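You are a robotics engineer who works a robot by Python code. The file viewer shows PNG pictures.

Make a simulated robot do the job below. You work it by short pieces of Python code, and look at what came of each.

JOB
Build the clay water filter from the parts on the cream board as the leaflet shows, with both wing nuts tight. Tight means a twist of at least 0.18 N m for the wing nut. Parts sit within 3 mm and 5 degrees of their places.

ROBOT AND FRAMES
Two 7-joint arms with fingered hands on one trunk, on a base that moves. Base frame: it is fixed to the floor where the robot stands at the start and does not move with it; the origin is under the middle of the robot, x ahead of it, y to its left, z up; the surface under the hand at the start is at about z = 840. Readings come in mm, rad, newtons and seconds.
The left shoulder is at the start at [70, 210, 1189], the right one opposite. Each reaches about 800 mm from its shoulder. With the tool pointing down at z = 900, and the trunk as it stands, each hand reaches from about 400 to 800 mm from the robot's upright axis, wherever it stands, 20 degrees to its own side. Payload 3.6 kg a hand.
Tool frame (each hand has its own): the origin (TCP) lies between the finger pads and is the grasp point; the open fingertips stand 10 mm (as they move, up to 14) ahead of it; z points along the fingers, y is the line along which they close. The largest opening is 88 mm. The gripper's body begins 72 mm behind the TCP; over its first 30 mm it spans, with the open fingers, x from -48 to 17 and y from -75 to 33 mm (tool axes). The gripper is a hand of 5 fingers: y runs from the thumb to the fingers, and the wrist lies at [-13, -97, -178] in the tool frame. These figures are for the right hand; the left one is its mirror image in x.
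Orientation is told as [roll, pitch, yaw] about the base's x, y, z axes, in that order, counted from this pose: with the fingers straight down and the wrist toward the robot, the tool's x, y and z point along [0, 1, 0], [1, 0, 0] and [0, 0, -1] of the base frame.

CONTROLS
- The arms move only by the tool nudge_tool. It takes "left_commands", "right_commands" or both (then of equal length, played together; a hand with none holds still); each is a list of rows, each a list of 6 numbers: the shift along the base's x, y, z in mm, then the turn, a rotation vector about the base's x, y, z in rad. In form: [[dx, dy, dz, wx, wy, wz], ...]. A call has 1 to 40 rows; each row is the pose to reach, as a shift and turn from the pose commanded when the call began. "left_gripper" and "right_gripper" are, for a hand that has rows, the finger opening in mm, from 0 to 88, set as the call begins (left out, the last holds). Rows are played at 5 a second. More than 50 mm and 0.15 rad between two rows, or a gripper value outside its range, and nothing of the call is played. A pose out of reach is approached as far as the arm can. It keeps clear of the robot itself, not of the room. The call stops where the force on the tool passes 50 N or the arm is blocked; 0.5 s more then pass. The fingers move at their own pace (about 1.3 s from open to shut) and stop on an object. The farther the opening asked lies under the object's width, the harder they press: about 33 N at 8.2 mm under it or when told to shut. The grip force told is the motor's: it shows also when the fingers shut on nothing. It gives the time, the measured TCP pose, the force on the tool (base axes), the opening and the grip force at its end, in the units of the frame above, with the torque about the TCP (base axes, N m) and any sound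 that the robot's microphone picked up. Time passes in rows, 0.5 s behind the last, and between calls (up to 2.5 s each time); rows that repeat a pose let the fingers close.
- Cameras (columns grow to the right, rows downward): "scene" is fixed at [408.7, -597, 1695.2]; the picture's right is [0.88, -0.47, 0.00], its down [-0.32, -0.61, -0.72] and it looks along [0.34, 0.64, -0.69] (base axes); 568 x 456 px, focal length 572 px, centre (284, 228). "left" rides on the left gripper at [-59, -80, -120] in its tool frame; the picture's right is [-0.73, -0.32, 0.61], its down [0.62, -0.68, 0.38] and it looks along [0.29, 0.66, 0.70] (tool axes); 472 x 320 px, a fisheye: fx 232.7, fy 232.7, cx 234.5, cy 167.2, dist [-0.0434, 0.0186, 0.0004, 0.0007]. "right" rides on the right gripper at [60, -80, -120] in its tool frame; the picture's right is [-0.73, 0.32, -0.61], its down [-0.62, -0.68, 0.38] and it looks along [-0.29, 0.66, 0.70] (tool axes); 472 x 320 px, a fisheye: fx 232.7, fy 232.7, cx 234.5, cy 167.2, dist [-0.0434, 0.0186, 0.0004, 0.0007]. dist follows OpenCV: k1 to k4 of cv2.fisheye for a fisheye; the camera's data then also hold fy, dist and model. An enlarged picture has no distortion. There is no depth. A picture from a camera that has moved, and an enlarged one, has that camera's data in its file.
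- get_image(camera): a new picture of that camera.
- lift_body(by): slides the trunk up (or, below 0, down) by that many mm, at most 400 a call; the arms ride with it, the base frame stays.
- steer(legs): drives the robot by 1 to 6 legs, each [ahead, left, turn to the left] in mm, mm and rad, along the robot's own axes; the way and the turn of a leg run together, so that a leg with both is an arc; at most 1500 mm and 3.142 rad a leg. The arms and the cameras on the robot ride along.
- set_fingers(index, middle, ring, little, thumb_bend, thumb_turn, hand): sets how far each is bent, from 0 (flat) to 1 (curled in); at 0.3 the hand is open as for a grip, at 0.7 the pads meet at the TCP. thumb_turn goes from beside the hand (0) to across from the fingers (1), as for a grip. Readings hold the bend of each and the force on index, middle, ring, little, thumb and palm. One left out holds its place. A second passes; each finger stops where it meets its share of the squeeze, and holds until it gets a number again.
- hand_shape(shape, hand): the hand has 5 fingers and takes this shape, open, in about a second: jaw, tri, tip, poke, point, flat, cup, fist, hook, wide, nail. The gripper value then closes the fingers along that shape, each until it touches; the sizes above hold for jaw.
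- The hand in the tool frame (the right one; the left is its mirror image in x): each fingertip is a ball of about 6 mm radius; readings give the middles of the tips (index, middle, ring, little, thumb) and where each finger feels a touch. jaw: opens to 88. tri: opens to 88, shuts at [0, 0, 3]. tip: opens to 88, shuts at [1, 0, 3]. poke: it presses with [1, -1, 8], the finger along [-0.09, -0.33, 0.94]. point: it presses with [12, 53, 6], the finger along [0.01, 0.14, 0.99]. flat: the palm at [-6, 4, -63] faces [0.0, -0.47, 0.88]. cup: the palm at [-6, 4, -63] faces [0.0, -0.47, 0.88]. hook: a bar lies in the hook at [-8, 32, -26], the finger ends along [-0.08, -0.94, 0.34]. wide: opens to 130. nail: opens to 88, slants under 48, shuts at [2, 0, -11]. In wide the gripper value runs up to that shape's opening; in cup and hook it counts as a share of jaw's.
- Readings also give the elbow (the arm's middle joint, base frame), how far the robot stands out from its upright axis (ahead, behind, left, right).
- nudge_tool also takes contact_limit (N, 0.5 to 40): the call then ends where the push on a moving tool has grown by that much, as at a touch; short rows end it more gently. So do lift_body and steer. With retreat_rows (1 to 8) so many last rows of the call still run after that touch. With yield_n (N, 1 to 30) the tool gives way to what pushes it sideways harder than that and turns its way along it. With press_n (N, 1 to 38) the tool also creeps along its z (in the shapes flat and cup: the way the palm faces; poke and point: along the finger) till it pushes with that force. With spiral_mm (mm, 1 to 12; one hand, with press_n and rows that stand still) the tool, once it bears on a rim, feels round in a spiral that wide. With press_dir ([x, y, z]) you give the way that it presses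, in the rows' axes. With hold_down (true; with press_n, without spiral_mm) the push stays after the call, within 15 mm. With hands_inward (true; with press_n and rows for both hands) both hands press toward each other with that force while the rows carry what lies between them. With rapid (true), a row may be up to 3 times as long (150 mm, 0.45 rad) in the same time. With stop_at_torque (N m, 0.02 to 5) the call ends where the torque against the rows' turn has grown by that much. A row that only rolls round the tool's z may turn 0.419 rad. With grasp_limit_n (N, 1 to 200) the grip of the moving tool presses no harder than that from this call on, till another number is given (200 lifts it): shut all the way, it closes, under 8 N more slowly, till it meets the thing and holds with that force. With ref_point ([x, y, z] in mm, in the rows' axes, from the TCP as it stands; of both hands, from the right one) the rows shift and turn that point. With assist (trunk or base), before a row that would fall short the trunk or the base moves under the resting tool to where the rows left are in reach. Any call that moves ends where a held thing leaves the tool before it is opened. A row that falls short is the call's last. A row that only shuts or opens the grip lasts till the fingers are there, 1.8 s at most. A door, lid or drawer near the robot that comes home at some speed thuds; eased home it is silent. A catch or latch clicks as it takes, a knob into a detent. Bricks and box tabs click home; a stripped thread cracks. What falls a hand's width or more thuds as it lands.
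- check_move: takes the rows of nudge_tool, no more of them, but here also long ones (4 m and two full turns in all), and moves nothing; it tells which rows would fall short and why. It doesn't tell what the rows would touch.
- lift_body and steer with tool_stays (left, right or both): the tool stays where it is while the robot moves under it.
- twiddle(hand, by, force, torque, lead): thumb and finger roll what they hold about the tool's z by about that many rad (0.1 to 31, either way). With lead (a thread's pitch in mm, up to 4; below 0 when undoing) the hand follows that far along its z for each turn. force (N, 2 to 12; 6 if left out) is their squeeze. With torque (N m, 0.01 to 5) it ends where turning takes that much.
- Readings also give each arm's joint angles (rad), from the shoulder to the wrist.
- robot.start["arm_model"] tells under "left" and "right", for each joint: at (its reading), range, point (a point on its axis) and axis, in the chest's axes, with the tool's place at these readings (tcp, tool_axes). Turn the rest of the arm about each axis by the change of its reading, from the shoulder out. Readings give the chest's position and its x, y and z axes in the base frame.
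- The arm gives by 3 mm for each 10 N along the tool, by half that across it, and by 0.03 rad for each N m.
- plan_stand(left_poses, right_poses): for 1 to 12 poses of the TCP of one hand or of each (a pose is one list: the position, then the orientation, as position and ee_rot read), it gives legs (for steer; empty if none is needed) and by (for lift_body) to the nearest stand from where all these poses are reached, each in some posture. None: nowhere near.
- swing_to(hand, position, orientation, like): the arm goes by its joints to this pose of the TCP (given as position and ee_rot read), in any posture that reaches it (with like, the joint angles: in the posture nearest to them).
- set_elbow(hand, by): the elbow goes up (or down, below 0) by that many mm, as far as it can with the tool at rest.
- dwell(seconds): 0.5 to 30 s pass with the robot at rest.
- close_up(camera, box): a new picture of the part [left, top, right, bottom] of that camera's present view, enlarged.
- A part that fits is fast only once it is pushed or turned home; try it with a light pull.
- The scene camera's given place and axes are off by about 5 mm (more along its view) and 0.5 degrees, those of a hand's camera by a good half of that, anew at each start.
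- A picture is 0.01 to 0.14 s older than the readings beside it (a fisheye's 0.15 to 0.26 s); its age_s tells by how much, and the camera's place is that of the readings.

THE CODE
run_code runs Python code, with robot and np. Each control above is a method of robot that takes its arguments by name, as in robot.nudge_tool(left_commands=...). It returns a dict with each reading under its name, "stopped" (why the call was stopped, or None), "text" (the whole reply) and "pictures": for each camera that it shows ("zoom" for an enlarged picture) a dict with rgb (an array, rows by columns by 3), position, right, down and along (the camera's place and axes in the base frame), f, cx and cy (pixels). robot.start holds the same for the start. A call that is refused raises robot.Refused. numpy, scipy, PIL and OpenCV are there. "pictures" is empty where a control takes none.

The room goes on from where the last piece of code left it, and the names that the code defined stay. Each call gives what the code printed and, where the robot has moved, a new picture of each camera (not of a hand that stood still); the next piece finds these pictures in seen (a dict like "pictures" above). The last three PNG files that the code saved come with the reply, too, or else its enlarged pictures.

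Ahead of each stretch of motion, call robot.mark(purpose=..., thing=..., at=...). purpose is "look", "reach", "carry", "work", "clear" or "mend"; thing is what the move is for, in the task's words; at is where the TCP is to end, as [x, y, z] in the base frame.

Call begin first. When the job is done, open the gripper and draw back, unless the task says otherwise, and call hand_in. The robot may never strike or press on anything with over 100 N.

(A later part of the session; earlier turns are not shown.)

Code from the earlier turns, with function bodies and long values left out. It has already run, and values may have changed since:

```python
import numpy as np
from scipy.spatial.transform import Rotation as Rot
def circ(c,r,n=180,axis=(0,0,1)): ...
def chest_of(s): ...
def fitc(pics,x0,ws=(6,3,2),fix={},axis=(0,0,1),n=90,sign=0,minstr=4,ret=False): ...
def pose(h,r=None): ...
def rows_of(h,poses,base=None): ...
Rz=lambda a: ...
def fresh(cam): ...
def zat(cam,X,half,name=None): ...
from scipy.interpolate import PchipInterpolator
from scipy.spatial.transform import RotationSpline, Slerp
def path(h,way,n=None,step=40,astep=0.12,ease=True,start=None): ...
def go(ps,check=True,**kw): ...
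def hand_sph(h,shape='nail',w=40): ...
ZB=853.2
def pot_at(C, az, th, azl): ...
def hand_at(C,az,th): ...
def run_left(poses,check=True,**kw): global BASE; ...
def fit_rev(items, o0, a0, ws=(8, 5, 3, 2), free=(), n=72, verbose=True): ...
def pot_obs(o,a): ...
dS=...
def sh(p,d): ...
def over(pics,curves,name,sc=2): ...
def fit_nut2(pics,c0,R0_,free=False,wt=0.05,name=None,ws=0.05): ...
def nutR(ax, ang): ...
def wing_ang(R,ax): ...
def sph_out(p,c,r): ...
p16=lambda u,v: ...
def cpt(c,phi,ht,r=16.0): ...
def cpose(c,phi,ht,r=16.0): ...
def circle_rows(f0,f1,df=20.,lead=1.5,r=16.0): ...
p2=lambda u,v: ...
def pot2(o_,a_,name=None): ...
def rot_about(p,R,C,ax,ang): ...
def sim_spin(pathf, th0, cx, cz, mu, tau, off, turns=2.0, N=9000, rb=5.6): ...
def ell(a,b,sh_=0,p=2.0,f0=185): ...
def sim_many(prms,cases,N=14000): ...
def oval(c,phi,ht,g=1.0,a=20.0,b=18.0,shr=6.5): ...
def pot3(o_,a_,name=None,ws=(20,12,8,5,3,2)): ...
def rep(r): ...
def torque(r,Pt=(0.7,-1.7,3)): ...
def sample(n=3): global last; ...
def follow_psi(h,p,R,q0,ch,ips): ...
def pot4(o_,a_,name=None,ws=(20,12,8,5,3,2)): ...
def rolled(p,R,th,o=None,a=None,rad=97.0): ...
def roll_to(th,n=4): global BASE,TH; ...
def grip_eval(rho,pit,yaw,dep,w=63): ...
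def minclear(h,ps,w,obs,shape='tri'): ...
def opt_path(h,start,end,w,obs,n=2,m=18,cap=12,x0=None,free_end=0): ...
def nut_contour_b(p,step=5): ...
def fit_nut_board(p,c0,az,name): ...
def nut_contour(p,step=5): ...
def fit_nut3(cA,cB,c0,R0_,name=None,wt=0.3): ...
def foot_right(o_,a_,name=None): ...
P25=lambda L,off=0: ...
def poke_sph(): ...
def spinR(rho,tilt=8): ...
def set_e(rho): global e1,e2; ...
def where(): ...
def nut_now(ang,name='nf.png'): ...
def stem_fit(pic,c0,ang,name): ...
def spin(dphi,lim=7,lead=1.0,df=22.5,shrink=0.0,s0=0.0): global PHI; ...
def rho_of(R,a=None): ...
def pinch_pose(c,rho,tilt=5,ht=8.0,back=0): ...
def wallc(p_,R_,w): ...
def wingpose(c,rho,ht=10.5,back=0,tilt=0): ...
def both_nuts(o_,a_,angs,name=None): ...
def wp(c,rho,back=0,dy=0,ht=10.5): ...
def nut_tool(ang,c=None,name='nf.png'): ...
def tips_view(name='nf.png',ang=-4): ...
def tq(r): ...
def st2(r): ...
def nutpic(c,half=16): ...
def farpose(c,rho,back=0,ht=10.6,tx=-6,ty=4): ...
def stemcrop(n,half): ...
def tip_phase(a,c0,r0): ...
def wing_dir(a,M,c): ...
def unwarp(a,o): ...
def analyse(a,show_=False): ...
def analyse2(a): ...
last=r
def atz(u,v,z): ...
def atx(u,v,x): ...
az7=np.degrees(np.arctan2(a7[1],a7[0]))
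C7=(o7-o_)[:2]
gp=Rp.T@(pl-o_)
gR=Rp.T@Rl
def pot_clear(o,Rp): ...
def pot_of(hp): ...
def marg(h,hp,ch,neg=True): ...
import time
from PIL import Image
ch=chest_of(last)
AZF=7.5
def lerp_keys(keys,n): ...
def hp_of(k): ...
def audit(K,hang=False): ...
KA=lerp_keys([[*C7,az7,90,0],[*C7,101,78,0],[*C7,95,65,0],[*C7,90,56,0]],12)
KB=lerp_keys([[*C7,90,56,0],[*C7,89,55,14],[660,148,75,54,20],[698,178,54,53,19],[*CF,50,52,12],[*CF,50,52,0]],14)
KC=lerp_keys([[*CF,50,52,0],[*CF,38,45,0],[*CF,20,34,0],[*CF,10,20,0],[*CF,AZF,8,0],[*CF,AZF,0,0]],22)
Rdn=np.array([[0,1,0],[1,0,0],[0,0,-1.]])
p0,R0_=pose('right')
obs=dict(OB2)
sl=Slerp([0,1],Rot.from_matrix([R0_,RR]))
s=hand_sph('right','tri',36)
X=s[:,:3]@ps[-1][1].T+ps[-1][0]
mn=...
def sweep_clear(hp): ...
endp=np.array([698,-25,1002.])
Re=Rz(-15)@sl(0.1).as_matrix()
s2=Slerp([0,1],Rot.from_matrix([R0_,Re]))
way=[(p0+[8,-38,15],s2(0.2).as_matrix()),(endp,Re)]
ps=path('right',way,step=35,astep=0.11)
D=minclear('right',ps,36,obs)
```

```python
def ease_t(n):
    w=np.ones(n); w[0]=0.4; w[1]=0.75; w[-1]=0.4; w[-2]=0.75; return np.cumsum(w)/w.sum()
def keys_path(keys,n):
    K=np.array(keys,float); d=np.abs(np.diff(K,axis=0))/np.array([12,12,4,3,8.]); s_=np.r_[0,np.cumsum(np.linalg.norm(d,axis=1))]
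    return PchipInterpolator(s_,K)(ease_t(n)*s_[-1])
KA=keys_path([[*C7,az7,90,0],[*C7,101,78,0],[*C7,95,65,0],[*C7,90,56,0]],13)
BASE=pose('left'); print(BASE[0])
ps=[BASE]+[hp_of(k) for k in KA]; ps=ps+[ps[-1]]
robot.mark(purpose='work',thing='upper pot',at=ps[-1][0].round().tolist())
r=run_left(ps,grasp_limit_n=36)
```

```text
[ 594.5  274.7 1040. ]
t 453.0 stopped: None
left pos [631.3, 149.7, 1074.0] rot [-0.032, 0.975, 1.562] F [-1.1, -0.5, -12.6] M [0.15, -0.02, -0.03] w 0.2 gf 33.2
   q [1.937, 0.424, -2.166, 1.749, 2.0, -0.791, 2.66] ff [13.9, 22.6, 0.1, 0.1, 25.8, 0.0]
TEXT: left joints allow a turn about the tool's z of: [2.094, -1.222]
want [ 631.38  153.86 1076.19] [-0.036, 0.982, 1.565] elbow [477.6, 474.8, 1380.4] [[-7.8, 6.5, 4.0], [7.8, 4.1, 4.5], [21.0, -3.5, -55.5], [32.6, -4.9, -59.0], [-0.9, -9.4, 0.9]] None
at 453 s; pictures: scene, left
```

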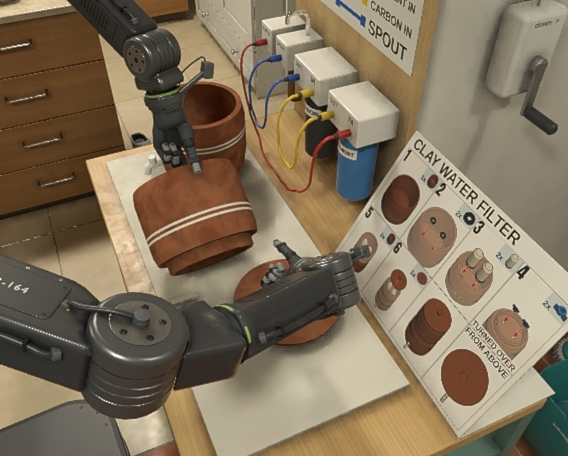

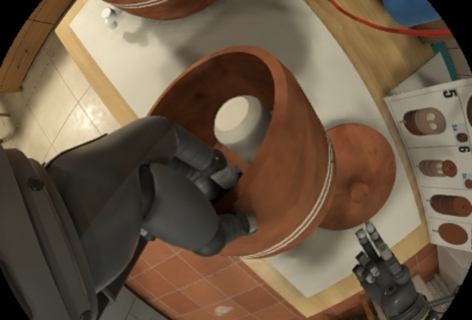

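```python
def potcurves(o,a,cand=None):
    c=[circ(o,78.7,90,a),circ(o+20.7*a,96.5,90,a),circ(o+159.5*a,95.4,90,a),circ(o+159.5*a,86.4,90,a)]
    return c
def azt(a): return round(float(np.degrees(np.arctan2(a[1],a[0]))),1),round(float(np.degrees(np.arccos(a[2]))),1)
o,Rp=pot_of(pose('left')); print('pred',o,azt(Rp[:,2]))
pl=fresh('left'); psn=sh(fresh('scene'),dS)
zs=sh(zat('scene',o+80*Rp[:,2],90),dS); zs['cam']='scene'
o8,a8,_=fit_rev([[86.4,159.5,[pl]],[95.4,159.5,[pl]],[78.7,0,[zs]],[96.5,20.7,[zs]]],o,Rp[:,2],ws=(10,6,4,2))
print(o8,azt(a8))
over([pl,zs],potcurves(o8,a8),'o.png')
```

```text
pred [628.72  82.78 917.38] (89.6, 55.6)
rh [[86.4, 159.5], [95.4, 159.5], [78.7, 0.0], [96.5, 20.7]] [(0, 36, 0.65), (1, 37, 1.22), (2, 66, 0.29), (3, 45, 0.31)]
[625.07  91.62 912.69] (89.2, 54.7)
at 453 s; pictures: none, as the robot has not moved
```

View o.png

```text
The path o.png is not an absolute path, it should start with `/`. Maybe you meant /o.png?
```

```python
import os; print(os.getcwd())
over([pl,zs],potcurves(o8,a8),'o2.png')
over([pl,zs],potcurves(o,Rp[:,2]),'o3.png')
```

```text
/workdir/runs/start0
at 453 s; pictures: none, as the robot has not moved
```

```python
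import glob
fs=sorted(glob.glob('*.png'),key=os.path.getmtime)[-6:]; print([(f,os.path.getsize(f),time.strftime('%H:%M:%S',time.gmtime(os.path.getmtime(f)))) for f in fs])
im=Image.open('o2.png'); print(im.size)
im.resize((im.size[0]*2//3,im.size[1]*2//3),Image.LANCZOS).save('o4.png')
```

```text
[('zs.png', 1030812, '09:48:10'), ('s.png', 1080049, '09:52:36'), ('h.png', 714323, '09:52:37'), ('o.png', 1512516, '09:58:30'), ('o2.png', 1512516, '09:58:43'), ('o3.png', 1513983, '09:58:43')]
(2080, 912)
at 453 s; pictures: o4.png
```

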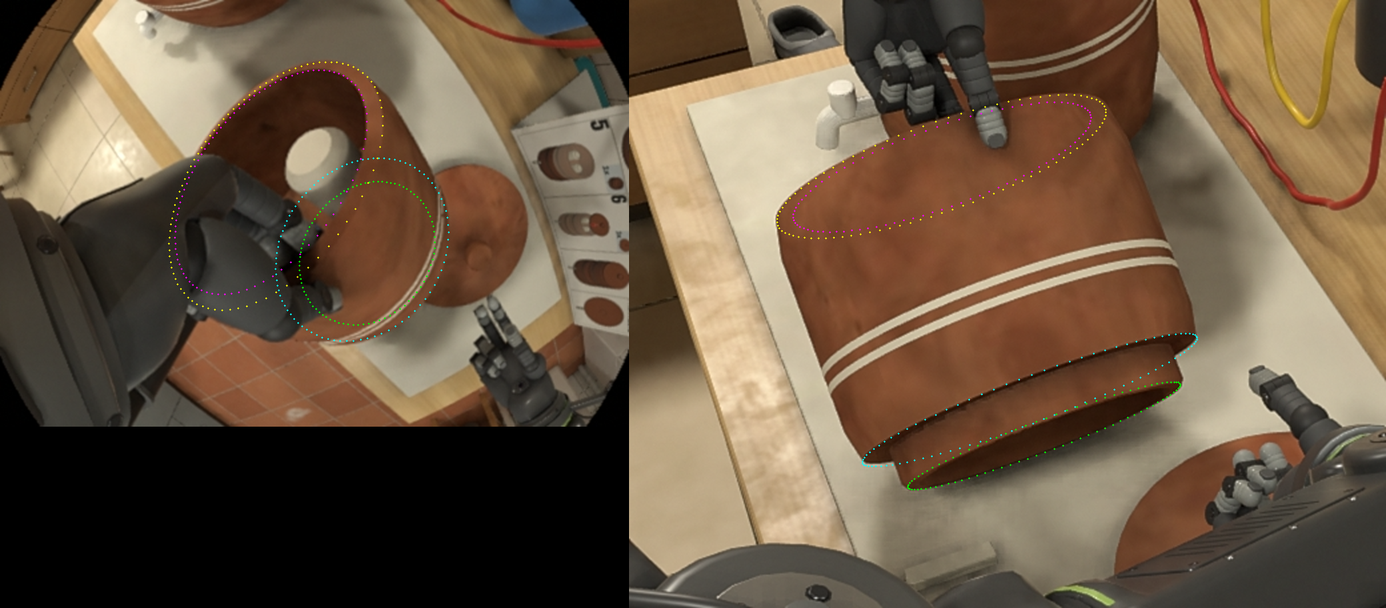

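```python
ch=chest_of(last); print(ch[0])
res=[]
for cx in (695,702,709,716):
  for cy in (168,176,184,192):
    cen=np.array([cx,cy])-77.5*np.array([np.cos(np.radians(AZF)),np.sin(np.radians(AZF))])
    bar=np.hypot(max(cen[0]-581,0),cen[1]-86)-79; lid_=np.hypot(*(cen-[719.7,-18]))-177
    for az in (35,42,50,58):
        o,Rp=pot_at((cx,cy),az,54.5,0); low=pot_clear(o+[0,0,8],Rp)['lower']
        if min(bar,lid_,low)<11: continue
        p=hand_at((cx,cy),az,54.5)[0]+[4*np.cos(np.radians(az)),4*np.sin(np.radians(az)),15]
        for th in (53,50,47):
            m=marg('left',(p,hand_at((cx,cy),az,th)[1]),ch)
            if m>0.05: res.append((min(bar,lid_,low),cx,cy,az,th,bar,lid_,low,m))
res.sort(reverse=True)
for t in res[:25]: print(np.round(t,2))
```

```text
[ 134.5  159.3 1293.9]
[ 17.03 716.   176.    42.    47.    19.82  23.75  17.03   0.09]
[ 15.86 709.   176.    42.    50.    15.86  26.66  16.92   0.08]
[ 15.86 709.   176.    42.    47.    15.86  26.66  16.92   0.13]
[ 15.86 709.   176.    35.    47.    15.86  26.66  21.69   0.06]
[ 14.32 709.   176.    50.    53.    15.86  26.66  14.32   0.13]
[ 14.32 709.   176.    50.    50.    15.86  26.66  14.32   0.15]
[ 14.32 709.   176.    50.    47.    15.86  26.66  14.32   0.18]
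[ 13.85 709.   184.    35.    47.    22.69  33.91  13.85   0.06]
[ 13.81 716.   176.    50.    53.    19.82  23.75  13.81   0.1 ]
[ 13.81 716.   176.    50.    50.    19.82  23.75  13.81   0.14]
[ 13.81 716.   176.    50.    47.    19.82  23.75  13.81   0.15]
[ 13.68 702.   184.    35.    50.    19.36  36.91  13.68   0.05]
[ 13.68 702.   184.    35.    47.    19.36  36.91  13.68   0.1 ]
[ 13.47 716.   168.    58.    53.    13.47  16.45  20.52   0.19]
[ 13.47 716.   168.    58.    50.    13.47  16.45  20.52   0.21]
[ 13.47 716.   168.    58.    47.    13.47  16.45  20.52   0.22]
[ 13.47 716.   168.    50.    53.    13.47  16.45  21.79   0.09]
[ 13.47 716.   168.    50.    50.    13.47  16.45  21.79   0.13]
[ 13.47 716.   168.    50.    47.    13.47  16.45  21.79   0.15]
[ 13.47 716.   168.    42.    47.    13.47  16.45  25.01   0.08]
[ 13.42 695.   184.    35.    50.    16.42  40.09  13.42   0.08]
[ 13.42 695.   184.    35.    47.    16.42  40.09  13.42   0.14]
[ 13.   709.   176.    58.    53.    15.86  26.66  13.     0.2 ]
[ 13.   709.   176.    58.    50.    15.86  26.66  13.     0.21]
[ 13.   709.   176.    58.    47.    15.86  26.66  13.     0.22]
at 453 s; pictures: none, as the robot has not moved
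```

```python
CF=np.array([709.,176.]); AZS=48
def Dv(az): return np.array([np.cos(np.radians(az)),np.sin(np.radians(az)),0])
pS=hand_at(CF,AZS,54.5)[0]+4*Dv(AZS); RS=hand_at(CF,AZS,51)[1]
pA,RA=BASE; print(pA,pS)
s3=Slerp([0,1],Rot.from_matrix([RA,RS]))
way=[(pA+[1,0,15],s3(0.02).as_matrix()),(pA+(pS-pA)*0.3+[0,-4,21],s3(0.32).as_matrix()),(pA+(pS-pA)*0.75+[0,-4,21],s3(0.78).as_matrix()),(pS+[0,0,14],RS)]
ps=path('left',way,step=11,astep=0.07,start=BASE); ps+= [ps[-1]]
for hp in ps:
    az=np.degrees(np.arctan2(*(hp[1]@gR.T)[1::-1,2])); o,Rp=pot_at((0,0),az,54.5,0); o=hp[0]-[0,0,3.5]-4*Dv(az)-Rp@gp
    print(hp[0].round(),round(az),'mg %.2f'%marg('left',hp,ch),{a:round(b) for a,b in pot_clear(o,Rp).items()})
robot.mark(purpose='carry',thing='upper pot',at=ps[-1][0].round().tolist())
r=run_left(ps)
```

```text
[ 631.38  153.86 1076.19] [ 725.77  191.84 1076.06]
[ 631.  154. 1082.] 90 mg 0.37 {'lower': 75, 'lid': 37, 'tap': 157, 'bars': 32, 'back': 124, 'z': 1}
[ 633.  154. 1092.] 89 mg 0.40 {'lower': 75, 'lid': 43, 'tap': 158, 'bars': 38, 'back': 124, 'z': 11}
[ 638.  155. 1094.] 85 mg 0.48 {'lower': 73, 'lid': 42, 'tap': 157, 'bars': 44, 'back': 122, 'z': 13}
[ 648.  158. 1096.] 81 mg 0.45 {'lower': 68, 'lid': 42, 'tap': 155, 'bars': 50, 'back': 114, 'z': 15}
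[ 657.  161. 1097.] 78 mg 0.43 {'lower': 62, 'lid': 42, 'tap': 152, 'bars': 57, 'back': 107, 'z': 16}
[ 666.  163. 1097.] 74 mg 0.41 {'lower': 57, 'lid': 41, 'tap': 150, 'bars': 64, 'back': 102, 'z': 16}
[ 674.  166. 1097.] 70 mg 0.37 {'lower': 52, 'lid': 41, 'tap': 147, 'bars': 72, 'back': 92, 'z': 16}
[ 682.  170. 1097.] 66 mg 0.36 {'lower': 47, 'lid': 41, 'tap': 146, 'bars': 81, 'back': 82, 'z': 16}
[ 691.  173. 1097.] 63 mg 0.31 {'lower': 41, 'lid': 42, 'tap': 145, 'bars': 90, 'back': 71, 'z': 16}
[ 699.  177. 1097.] 59 mg 0.28 {'lower': 35, 'lid': 43, 'tap': 145, 'bars': 100, 'back': 61, 'z': 16}
[ 708.  181. 1096.] 55 mg 0.22 {'lower': 28, 'lid': 45, 'tap': 146, 'bars': 111, 'back': 51, 'z': 15}
[ 717.  186. 1094.] 52 mg 0.19 {'lower': 21, 'lid': 46, 'tap': 147, 'bars': 121, 'back': 41, 'z': 13}
[ 723.  190. 1091.] 49 mg 0.14 {'lower': 17, 'lid': 46, 'tap': 147, 'bars': 127, 'back': 35, 'z': 10}
[ 726.  192. 1090.] 48 mg 0.13 {'lower': 15, 'lid': 47, 'tap': 147, 'bars': 131, 'back': 31, 'z': 9}
[ 726.  192. 1090.] 48 mg 0.13 {'lower': 15, 'lid': 47, 'tap': 147, 'bars': 131, 'back': 31, 'z': 9}
t 457.0 stopped: None
left pos [726.0, 192.2, 1089.3] rot [-0.03, 0.895, 0.839] F [-0.1, -0.6, -17.9] M [0.14, -0.07, -0.01] w 0.1 gf 33.2
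   q [1.73, 0.195, -2.005, 0.871, 2.208, -1.382, 1.412] ff [18.0, 20.6, 0.0, 0.0, 23.7, 0.0]
TEXT: left joints allow a turn about the tool's z of: [2.094, 0.0]
want [ 725.77  191.84 1090.06] [-0.035, 0.895, 0.832] elbow [504.1, 401.8, 1326.7] [[-8.3, 8.0, 3.4], [6.5, 7.4, 5.5], [21.0, -3.5, -55.5], [32.6, -4.9, -59.0], [-1.2, -6.3, 0.7]] None
at 457 s; pictures: scene, left
```

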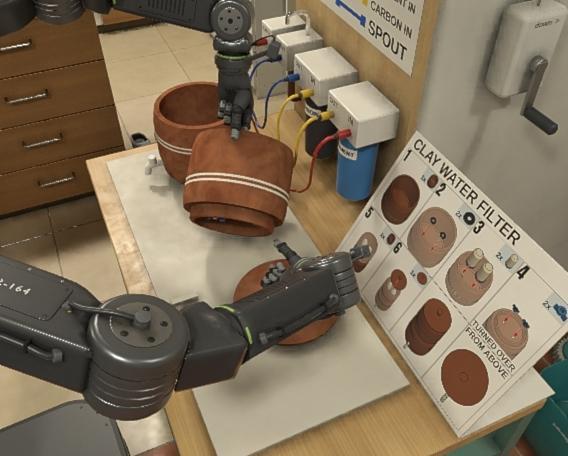

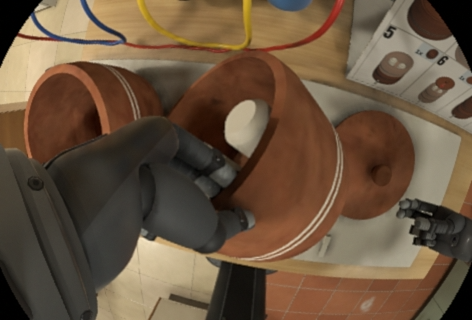

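```python
def overs(pics,curves,name,W_=1500):
    over(pics,curves,'_t.png'); im=Image.open('_t.png'); k=min(1,W_/im.size[0]); im.resize((int(im.size[0]*k),int(im.size[1]*k)),Image.LANCZOS).save(name); os.remove('_t.png')
o,Rp=pot_of(pose('left')); print('pred',o,azt(Rp[:,2]))
pl=fresh('left'); pr_=sh(fresh('right'),np.array([1.3,1.8,2.2]))
o_,Rp_=pot_at((0,0),48,54.5,0); o_=pose('left')[0]-Rp_@gp
zs=sh(zat('scene',o_+80*Rp_[:,2],85),dS); zs['cam']='scene'
o8,a8,_=fit_rev([[86.4,159.5,[pl]],[95.4,159.5,[pl]],[78.7,0,[zs,pr_]],[72.4,0,[zs]],[96.5,20.7,[zs,pr_]]],o_,Rp_[:,2],ws=(14,10,6,4,2))
print(o_,o8,azt(a8))
overs([pl,zs,pr_],potcurves(o8,a8),'o.png',1800)
```

```text
pred [688.08 153.39 927.84] (48.0, 51.0)
rh [[86.4, 159.5], [95.4, 159.5], [78.7, 0.0], [72.4, 0.0], [96.5, 20.7]] [(0, 42, 0.16), (1, 37, 0.21), (2, 63, 0.78), (2, 69, 1.06), (3, 44, 0.81), (4, 53, 0.26), (4, 56, 1.5)]
[681.83 145.94 931.43] [685.41 139.91 930.36] (52.2, 56.6)
at 457 s; pictures: o.png
```

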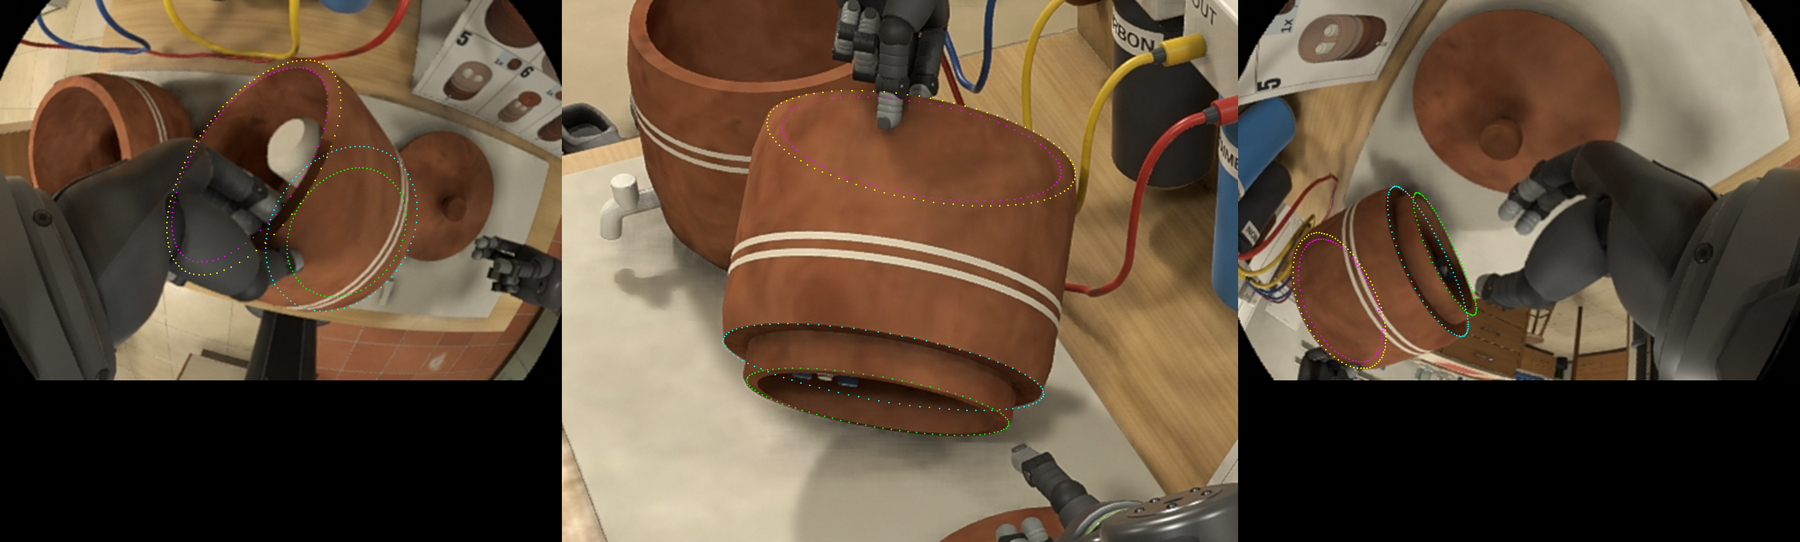

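```python
Rp8=Rot.from_rotvec(np.cross([0,0,1],Dv(52.2))*np.radians(56.6)).as_matrix()@Rz(52.2)
pL,RL=pose('left'); print('grip in pot',Rp8.T@(pL-o8),'\n',(Rp8.T@RL).round(3)); print(pot_clear(o8,Rp8),pot_clear(o8-[0,0,8],Rp8))
g8=Rp8.T@(pL-o8)
ps=[(BASE[0]-[0,0,d],BASE[1]) for d in (4,8,11,14,17)]
robot.mark(purpose='carry',thing='upper pot',at=(BASE[0]-[0,0,12]).round().tolist())
B0=BASE
r=run_left(ps,contact_limit=10)
```

```text
grip in pot [-96.25  -0.02 142.75] 
 [[ 0.04  0.99  0.09]
 [ 1.   -0.04  0.03]
 [ 0.03  0.09 -0.99]]
{'lower': 12.973558793189959, 'lid': 49.60584444349006, 'tap': 142.33056248400644, 'bars': 126.80302883904423, 'back': 28.24291892975873, 'z': 8.159403941593041} {'lower': 12.57405785763882, 'lid': 44.46994850469208, 'tap': 139.2412562644662, 'bars': 122.46397961744151, 'back': 28.24291892975873, 'z': 0.15940394159304105}
t 459.1 stopped: stopped in row 5 (left hand): the force on the tool changed by as much as was asked; the commanded pose now lies on the row's line, as far along as the tool got
left pos [726.7, 192.4, 1076.9] rot [-0.028, 0.895, 0.839] F [0.7, -1.0, -12.6] M [0.06, -0.09, -0.01] w 0.1 gf 33.3
   q [1.703, 0.194, -2.002, 0.86, 2.194, -1.37, 1.405] ff [17.9, 19.6, 0.1, 0.1, 26.7, 0.1]
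TEXT: left joints allow a turn about the tool's z of: [2.094, 0.0] | stopped in row 5 (left hand): the force on the tool changed by as much as was asked; the commanded pose now lies on the row's line, as far along as the tool got
want [ 725.77  191.84 1073.06] [-0.035, 0.895, 0.832] elbow [504.8, 404.0, 1319.4] [[-8.3, 8.0, 3.4], [6.5, 7.4, 5.5], [21.0, -3.5, -55.5], [32.6, -4.9, -59.0], [-1.2, -6.3, 0.7]] None
at 459 s; pictures: scene, left
```

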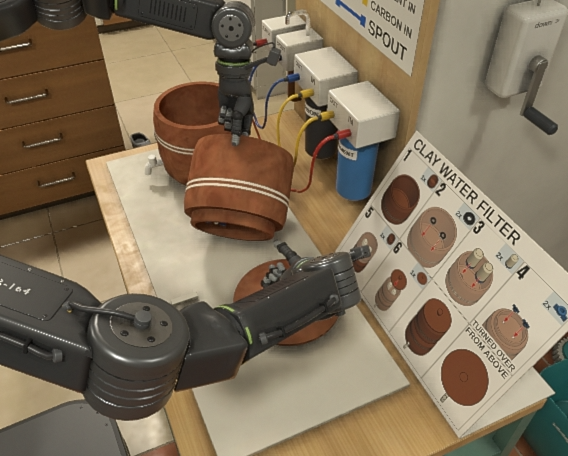

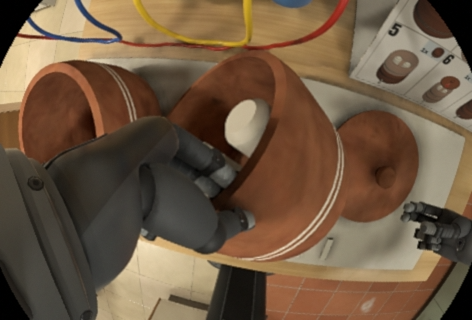

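```python
CF=np.array([712.1,174.3])
KC=keys_path([[*CF,52.2,56.6,0],[*CF,47,50,0],[*CF,38,43,0],[*CF,21,32,0],[*CF,11,19,0],[*CF,AZF,8,0],[*CF,AZF,0,0]],26)
pL,RL=BASE
o0,Rp0=pot_at(CF,52.2,56.6,0); off=pL-(o0+Rp0@g8); print('off',off)
G0=Rp0.T@RL; G1=Rz(-2)@Rdn; sG=Slerp([0,1],Rot.from_matrix([G0,G1]))
ps=[]
for i,k in enumerate(KC):
    o,Rp=pot_at(k[:2],k[2],k[3],0); t=float(np.clip((56.6-k[3])/26,0,1)); t2=float(np.clip((56.6-k[3])/5,0,1)); t3=float(np.clip((45-k[3])/40,0,1))
    g=g8+np.array([2.5*t3,0,0])
    p=o+Rp@g+off*(1-t)*[1,1,1-t2]+np.array([0,0,-1.5*t2*(1-t3)])
    ps.append((p,Rp@sG(t).as_matrix()))
    print(k[2:4].round(1),p.round(1),'mg %.2f'%marg('left',ps[-1],ch),{a:round(b) for a,b in pot_clear(o,Rp).items()})
c=robot.check_move(left_commands=rows_of('left',ps,BASE)); print(c['text'])
```

```text
off [ 0.06 -0.6  -2.82]
[51.5 55.6] [ 724.4  189.1 1077.2] mg 0.14 {'lower': 13, 'lid': 42, 'tap': 140, 'bars': 121, 'back': 29, 'z': -1}
[50.2 53.7] [ 720.   183.1 1077.3] mg 0.16 {'lower': 17, 'lid': 39, 'tap': 144, 'bars': 119, 'back': 31, 'z': -1}
[48.2 51.3] [ 714.   175.8 1077. ] mg 0.19 {'lower': 21, 'lid': 35, 'tap': 150, 'bars': 117, 'back': 33, 'z': -1}
[46.  49.1] [ 708.   169.5 1076.5] mg 0.21 {'lower': 25, 'lid': 32, 'tap': 153, 'bars': 114, 'back': 36, 'z': -1}
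[43.5 47. ] [ 701.8  164.1 1076.1] mg 0.23 {'lower': 29, 'lid': 29, 'tap': 157, 'bars': 112, 'back': 38, 'z': -1}
[40.8 45. ] [ 695.5  159.6 1075.5] mg 0.24 {'lower': 33, 'lid': 27, 'tap': 160, 'bars': 109, 'back': 41, 'z': -1}
[38. 43.] [ 688.9  155.8 1074.6] mg 0.25 {'lower': 38, 'lid': 24, 'tap': 163, 'bars': 106, 'back': 44, 'z': -1}
[35.2 41.2] [ 682.2  152.9 1073.5] mg 0.25 {'lower': 42, 'lid': 22, 'tap': 165, 'bars': 102, 'back': 47, 'z': -1}
[32.2 39.4] [ 675.3  150.9 1072.3] mg 0.27 {'lower': 46, 'lid': 21, 'tap': 167, 'bars': 97, 'back': 50, 'z': -1}
[29.2 37.6] [ 668.4  149.7 1070.8] mg 0.29 {'lower': 49, 'lid': 20, 'tap': 168, 'bars': 92, 'back': 53, 'z': -1}
[26.2 35.8] [ 661.2  149.1 1069.2] mg 0.31 {'lower': 53, 'lid': 19, 'tap': 169, 'bars': 87, 'back': 57, 'z': -1}
[23.4 34. ] [ 653.6  148.9 1067.2] mg 0.34 {'lower': 57, 'lid': 18, 'tap': 169, 'bars': 81, 'back': 59, 'z': -1}
[21. 32.] [ 645.7  148.8 1064.9] mg 0.34 {'lower': 60, 'lid': 17, 'tap': 169, 'bars': 75, 'back': 59, 'z': -1}
[18.7 29.8] [ 637.2  148.9 1062. ] mg 0.34 {'lower': 63, 'lid': 17, 'tap': 168, 'bars': 68, 'back': 68, 'z': -1}
[16.6 27.4] [ 628.2  149.3 1058.6] mg 0.35 {'lower': 65, 'lid': 17, 'tap': 168, 'bars': 61, 'back': 69, 'z': -1}
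[14.6 24.9] [ 619.   150.  1054.6] mg 0.37 {'lower': 67, 'lid': 18, 'tap': 167, 'bars': 55, 'back': 78, 'z': -1}
[12.8 22.4] [ 609.7  151.  1050.2] mg 0.38 {'lower': 68, 'lid': 18, 'tap': 166, 'bars': 48, 'back': 79, 'z': -1}
[11.4 19.8] [ 600.7  151.9 1045.3] mg 0.38 {'lower': 70, 'lid': 18, 'tap': 165, 'bars': 41, 'back': 87, 'z': -1}
[10.2 17.2] [ 591.8  152.7 1039.9] mg 0.38 {'lower': 72, 'lid': 17, 'tap': 164, 'bars': 35, 'back': 96, 'z': 0}
[ 9.  14.5] [ 582.9  153.8 1034. ] mg 0.36 {'lower': 73, 'lid': 17, 'tap': 163, 'bars': 29, 'back': 104, 'z': 0}
[ 8.  11.7] [ 574.2  154.8 1027.5] mg 0.34 {'lower': 75, 'lid': 16, 'tap': 163, 'bars': 23, 'back': 111, 'z': 0}
[7.5 8.9] [ 566.   154.9 1020.6] mg 0.31 {'lower': 77, 'lid': 15, 'tap': 163, 'bars': 18, 'back': 114, 'z': 0}
[7.5 6.1] [ 558.2  154.  1013.3] mg 0.31 {'lower': 80, 'lid': 13, 'tap': 163, 'bars': 14, 'back': 122, 'z': 0}
[7.5 3.3] [ 550.7  153.  1005.5] mg 0.27 {'lower': 82, 'lid': 12, 'tap': 163, 'bars': 12, 'back': 129, 'z': 0}
[7.5 1.1] [545.2 152.3 999.3] mg 0.24 {'lower': 83, 'lid': 10, 'tap': 164, 'bars': 12, 'back': 133, 'z': 0}
[ 7.5 -0. ] [542.3 151.9 996. ] mg 0.23 {'lower': 84, 'lid': 10, 'tap': 164, 'bars': 12, 'back': 135, 'z': 0}
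every row is in reach
left fingertips at the last pose, as now bent (base frame): [[549.0, 144.0, 991.0], [547.0, 157.0, 989.0], [535.0, 172.0, 1050.0], [533.0, 183.0, 1054.0], [534.0, 149.0, 994.0]]
at 459 s; pictures: scene
```

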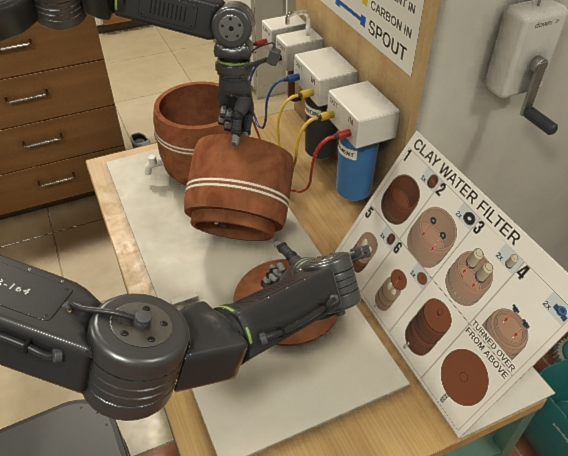

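```python
ps=[]
for i,k in enumerate(KC):
    o,Rp=pot_at(k[:2],k[2],k[3],0); t=float(np.clip((56.6-k[3])/26,0,1)); t2=float(np.clip((56.6-k[3])/2,0,1)); t3=float(np.clip((40-k[3])/38,0,1))
    g=g8+np.array([2.5*t3,0,0])
    p=o+Rp@g+off*(1-t)*[1,1,0]+np.array([0,0,(off[2]-2.5*t2)*(1-t3)-0.5*t3])
    ps.append((p,Rp@sG(t).as_matrix()))
PSC=ps
robot.mark(purpose='carry',thing='upper pot',at=ps[-1][0].round().tolist())
r=run_left(ps[:18])
```

```text
t 463.1 stopped: None
left pos [593.6, 150.7, 1045.8] rot [-0.018, 0.347, 0.152] F [-6.1, -3.4, 3.4] M [-0.01, -0.03, -0.08] w 0.1 gf 33.2
   q [1.918, 0.232, -2.105, 1.805, 1.492, -1.082, 1.742] ff [12.1, 15.3, 0.0, 0.1, 34.2, 0.1]
TEXT: left joints allow a turn about the tool's z of: [2.269, -1.047]
want [ 600.44  151.81 1043.15] [-0.013, 0.345, 0.161] elbow [490.6, 416.5, 1377.6] [[-6.5, 5.0, 2.5], [6.2, 4.3, 5.7], [21.0, -3.5, -55.5], [32.6, -4.9, -59.0], [-0.8, -10.5, 1.2]] None
at 463 s; pictures: scene, left
```

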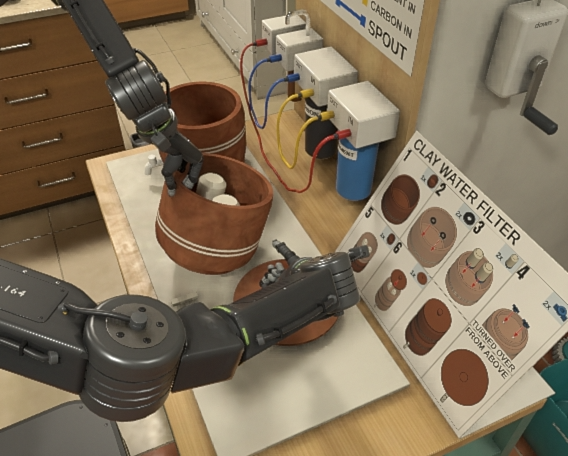

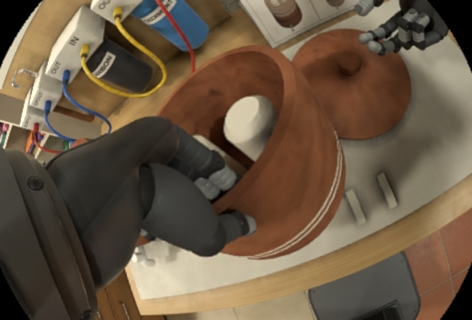

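```python
pl=fresh('left'); pr_=sh(fresh('right'),np.array([1.3,1.8,2.2]))
o_,Rp_=pot_at(CF-[3,0],11.4,19.8,0)
zs=sh(zat('scene',o_+80*Rp_[:,2],85),dS); zs['cam']='scene'
o8,a8,_=fit_rev([[86.4,159.5,[pl,zs]],[95.4,159.5,[pl,zs]],[78.7,0,[pr_]],[96.5,20.7,[pr_]]],o_,Rp_[:,2],ws=(20,14,10,6,4,2))
print(o_,o8,azt(a8))
az_,th_=azt(a8); Cm=o8+78.7*np.cos(np.radians(th_))*Dv(az_)-[0,0,78.7*np.sin(np.radians(th_))]; print('C',Cm)
cen=Cm-78.7*Dv(az_); cen[2]=ZB; print('centre when flat',cen)
overs([pl,zs,pr_],potcurves(o8,a8)+[circ(cen,78.7,90)],'o.png',1800)
```

```text
rh [[86.4, 159.5], [95.4, 159.5], [78.7, 0.0], [96.5, 20.7]] [(0, 37, 0.36), (0, 29, 0.68), (1, 26, 0.42), (1, 40, 0.42), (2, 17, 1.7), (3, 29, 2.0)]
[637.62 159.89 879.45] [634.99 159.45 874.71] (9.0, 22.0)
C [707.06 170.86 845.23]
centre when flat [629.33 158.55 853.2 ]
at 463 s; pictures: o.png
```

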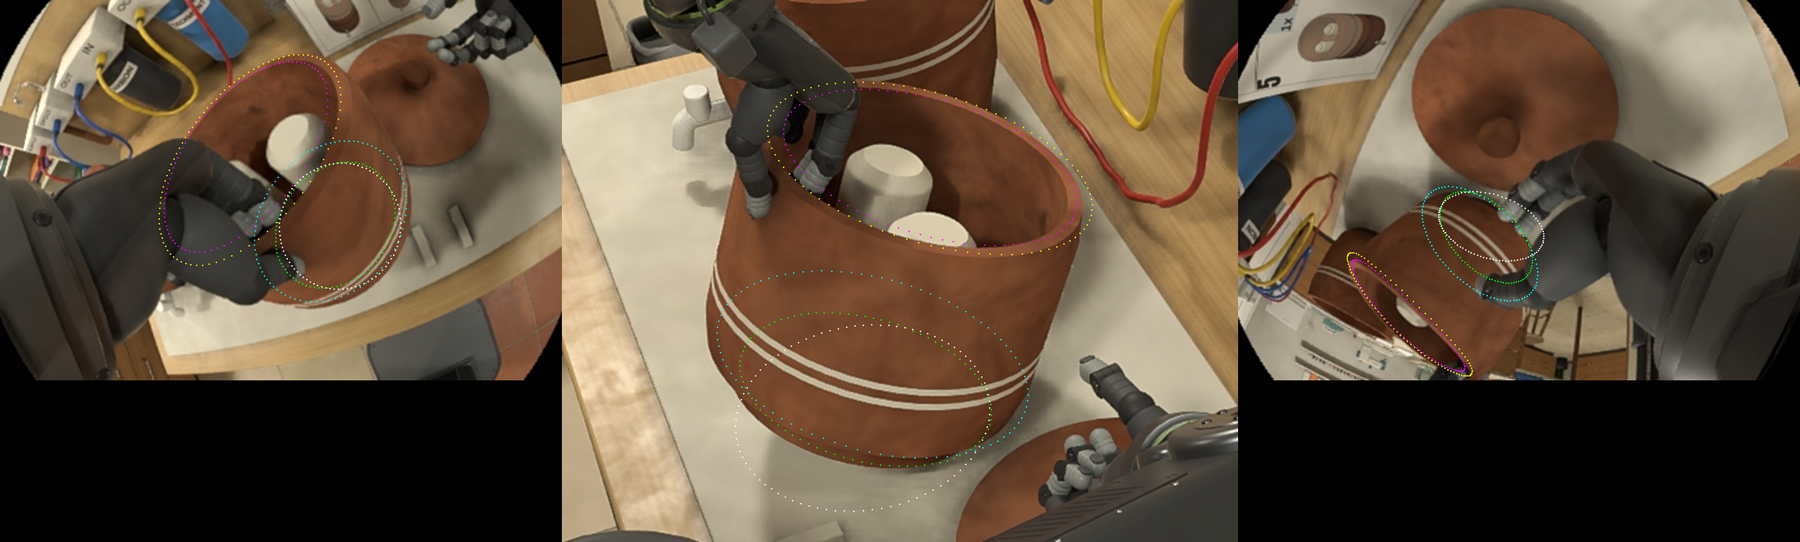

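```python
best=None
for dx in (-12,-6):
  for th in (19,22):
    o_,Rp_=pot_at(CF+[dx,0],9,th,0)
    o8,a8,_=fit_rev([[86.4,159.5,[pl,zs,pr_]],[95.4,159.5,[pl,zs,pr_]],[78.7,0,[zs]],[96.5,20.7,[zs]]],o_,Rp_[:,2],ws=(8,6,4,2))
    az_,th_=azt(a8); Cm=o8+78.7*np.cos(np.radians(th_))*Dv(az_)-[0,0,78.7*np.sin(np.radians(th_))]; print(dx,th,o8,az_,th_,'C',Cm)
    if best is None: best=(o8,a8)
o8,a8=best
az_,th_=azt(a8); Cm=o8+78.7*np.cos(np.radians(th_))*Dv(az_); cen=Cm-78.7*Dv(az_); cen[2]=ZB
overs([pl,zs,pr_],potcurves(o8,a8)+[circ(cen,78.7,90)],'o.png',1800)
```

```text
rh [[86.4, 159.5], [95.4, 159.5], [78.7, 0.0], [96.5, 20.7]] [(0, 50, 0.21), (0, 58, 0.11), (0, 40, 2.02), (1, 31, 0.26), (1, 53, 0.12), (1, 41, 1.44), (2, 30, 0.21), (3, 34, 1.24)]
-12 19 [628.23 157.   880.42] 7.5 21.2 C [700.97 166.58 851.96]
rh [[86.4, 159.5], [95.4, 159.5], [78.7, 0.0], [96.5, 20.7]] [(0, 29, 1.15), (0, 28, 0.63), (0, 56, 0.36), (1, 16, 0.87), (1, 27, 0.56), (1, 40, 0.54), (2, 13, 0.77), (3, 11, 0.58)]
-12 22 [630.98 164.11 880.14] 6.9 21.3 C [703.77 172.92 851.56]
rh [[86.4, 159.5], [95.4, 159.5], [78.7, 0.0], [96.5, 20.7]] [(0, 41, 0.59), (0, 38, 0.21), (0, 47, 0.39), (1, 22, 0.71), (1, 37, 0.21), (1, 42, 1.2), (2, 32, 0.96), (3, 30, 0.22)]
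-6 19 [626.09 155.92 883.06] 8.5 22.4 C [698.05 166.68 853.07]
rh [[86.4, 159.5], [95.4, 159.5], [78.7, 0.0], [96.5, 20.7]] [(0, 32, 1.34), (0, 35, 0.33), (0, 58, 1.17), (1, 21, 0.63), (1, 23, 0.75), (1, 46, 1.59), (2, 25, 0.6), (3, 14, 0.56)]
-6 22 [634.65 164.43 877.38] 7.8 22.5 C [706.69 174.3  847.26]
at 463 s; pictures: o.png
```

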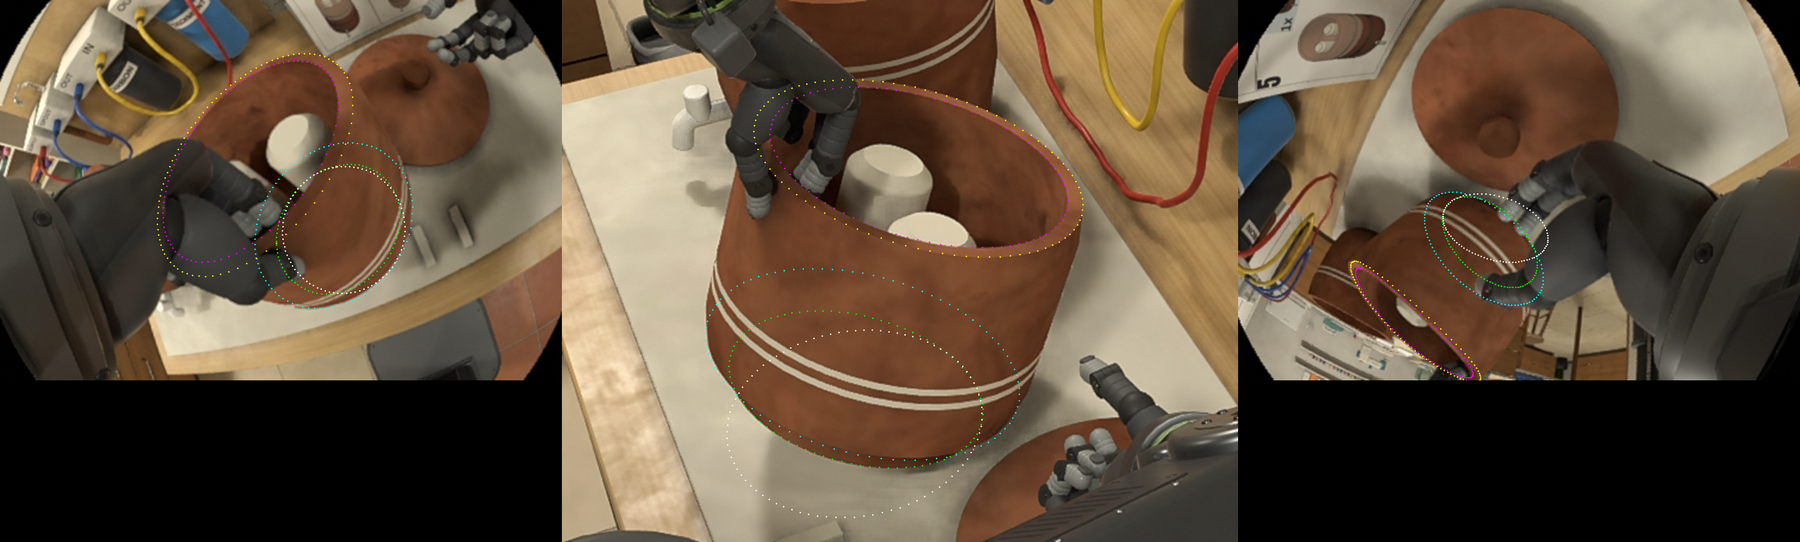

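```python
Rp8=Rot.from_rotvec(np.cross([0,0,1],Dv(az_))*np.radians(th_)).as_matrix()@Rz(az_)
pL,RL=pose('left'); g9=Rp8.T@(pL-o8); print('grip',g9,(Rp8.T@RL).round(3))
zb=zat('left',np.array([570,90,858.]),40); zb['cam']='left'
zb2=sh(zat('scene',np.array([570,90,858.]),30),dS); zb2['cam']='scene'
box=lambda z:np.array([[x,y,z] for x in np.linspace(528,581,20) for y in (76,86)]+[[x,y,z] for x in (528,581) for y in np.linspace(76,86,5)])
overs([zb,zb2],[circ(cen,78.7,360),box(853.2),box(861)],'o.png',1700)
```

```text
grip [-92.58  -1.73 141.48] [[-0.02  1.    0.02]
 [ 1.    0.02 -0.03]
 [-0.03  0.02 -1.  ]]
at 463 s; pictures: o.png
```

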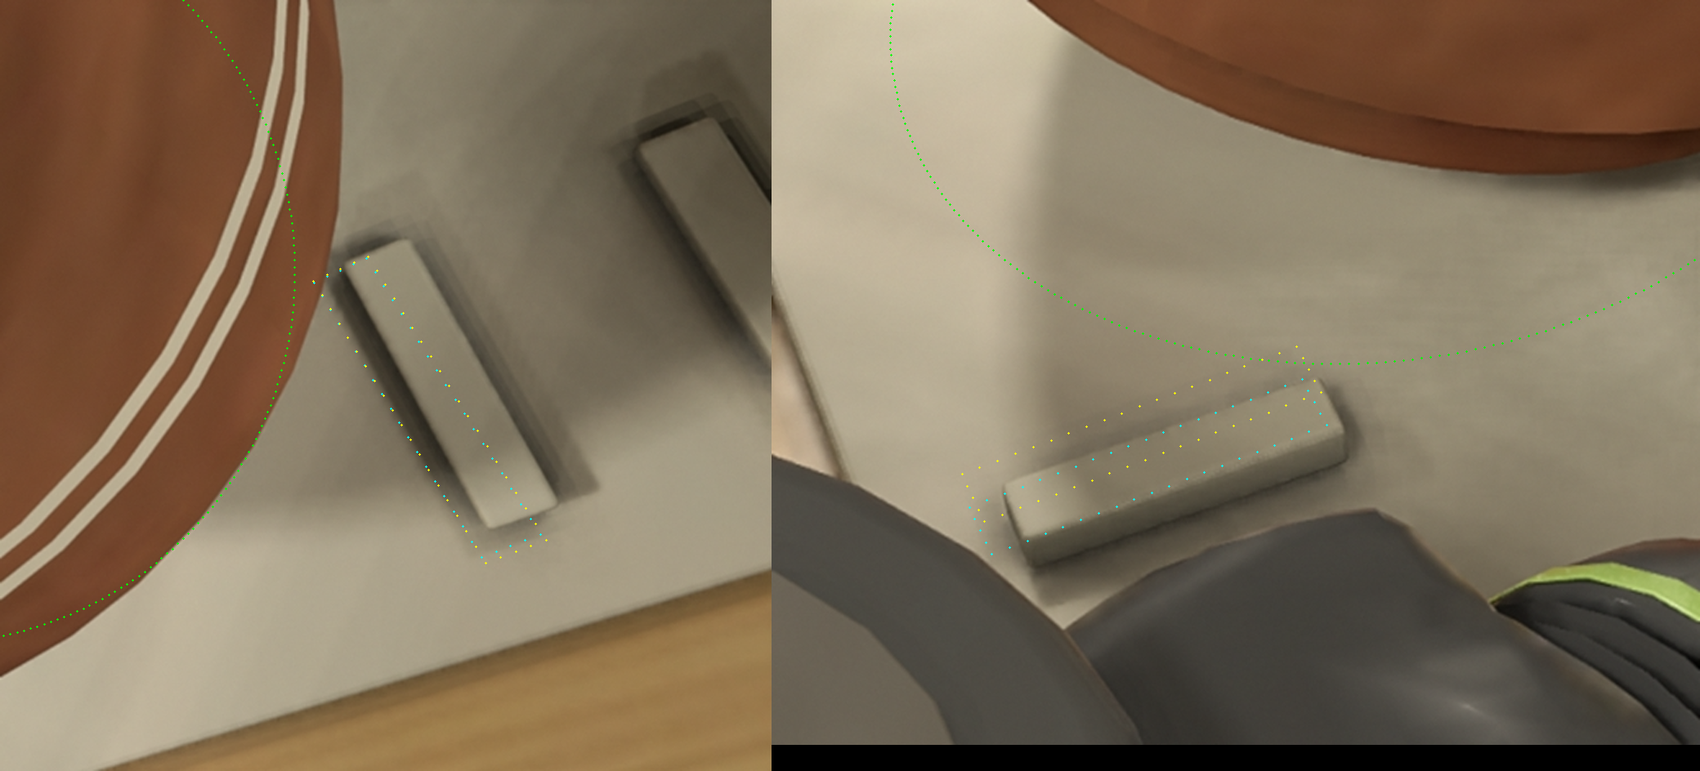

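```python
out=[]
for sg in (1,-1):
    c0=o8+Rp8@np.array([sg*37*np.cos(np.radians(79.5)),sg*37*np.sin(np.radians(79.5)),138])
    pics=[zs]+([pl] if sg<0 else [])
    x,info=fitc(pics,[*c0,18.5],ws=(10,6,3,2),axis=a8,fix={2:c0[2]}) ; l=Rp8.T@(x[:3]-o8); print(sg,x,info,l,np.degrees(np.arctan2(l[1],l[0]))); out.append(x)
overs([pl,zs],[circ(x[:3],x[3],60,a8) for x in out]+[np.array([o8+Rp8@np.array([sg*37*np.cos(np.radians(79.5)),sg*37*np.sin(np.radians(79.5)),138]) for sg in (1,-1)])],'o.png',1700)
```

```text
1 [ 681.18  200.67 1006.64   18.1 ] [(87, 0.05)] [  8.62  36.38 138.73] 76.67303515786291
-1 [ 677.67  127.2  1011.52   18.04] [(74, 0.25), (74, 0.15)] [ -5.33 -36.   138.55] -98.42605451743484
at 463 s; pictures: o.png
```

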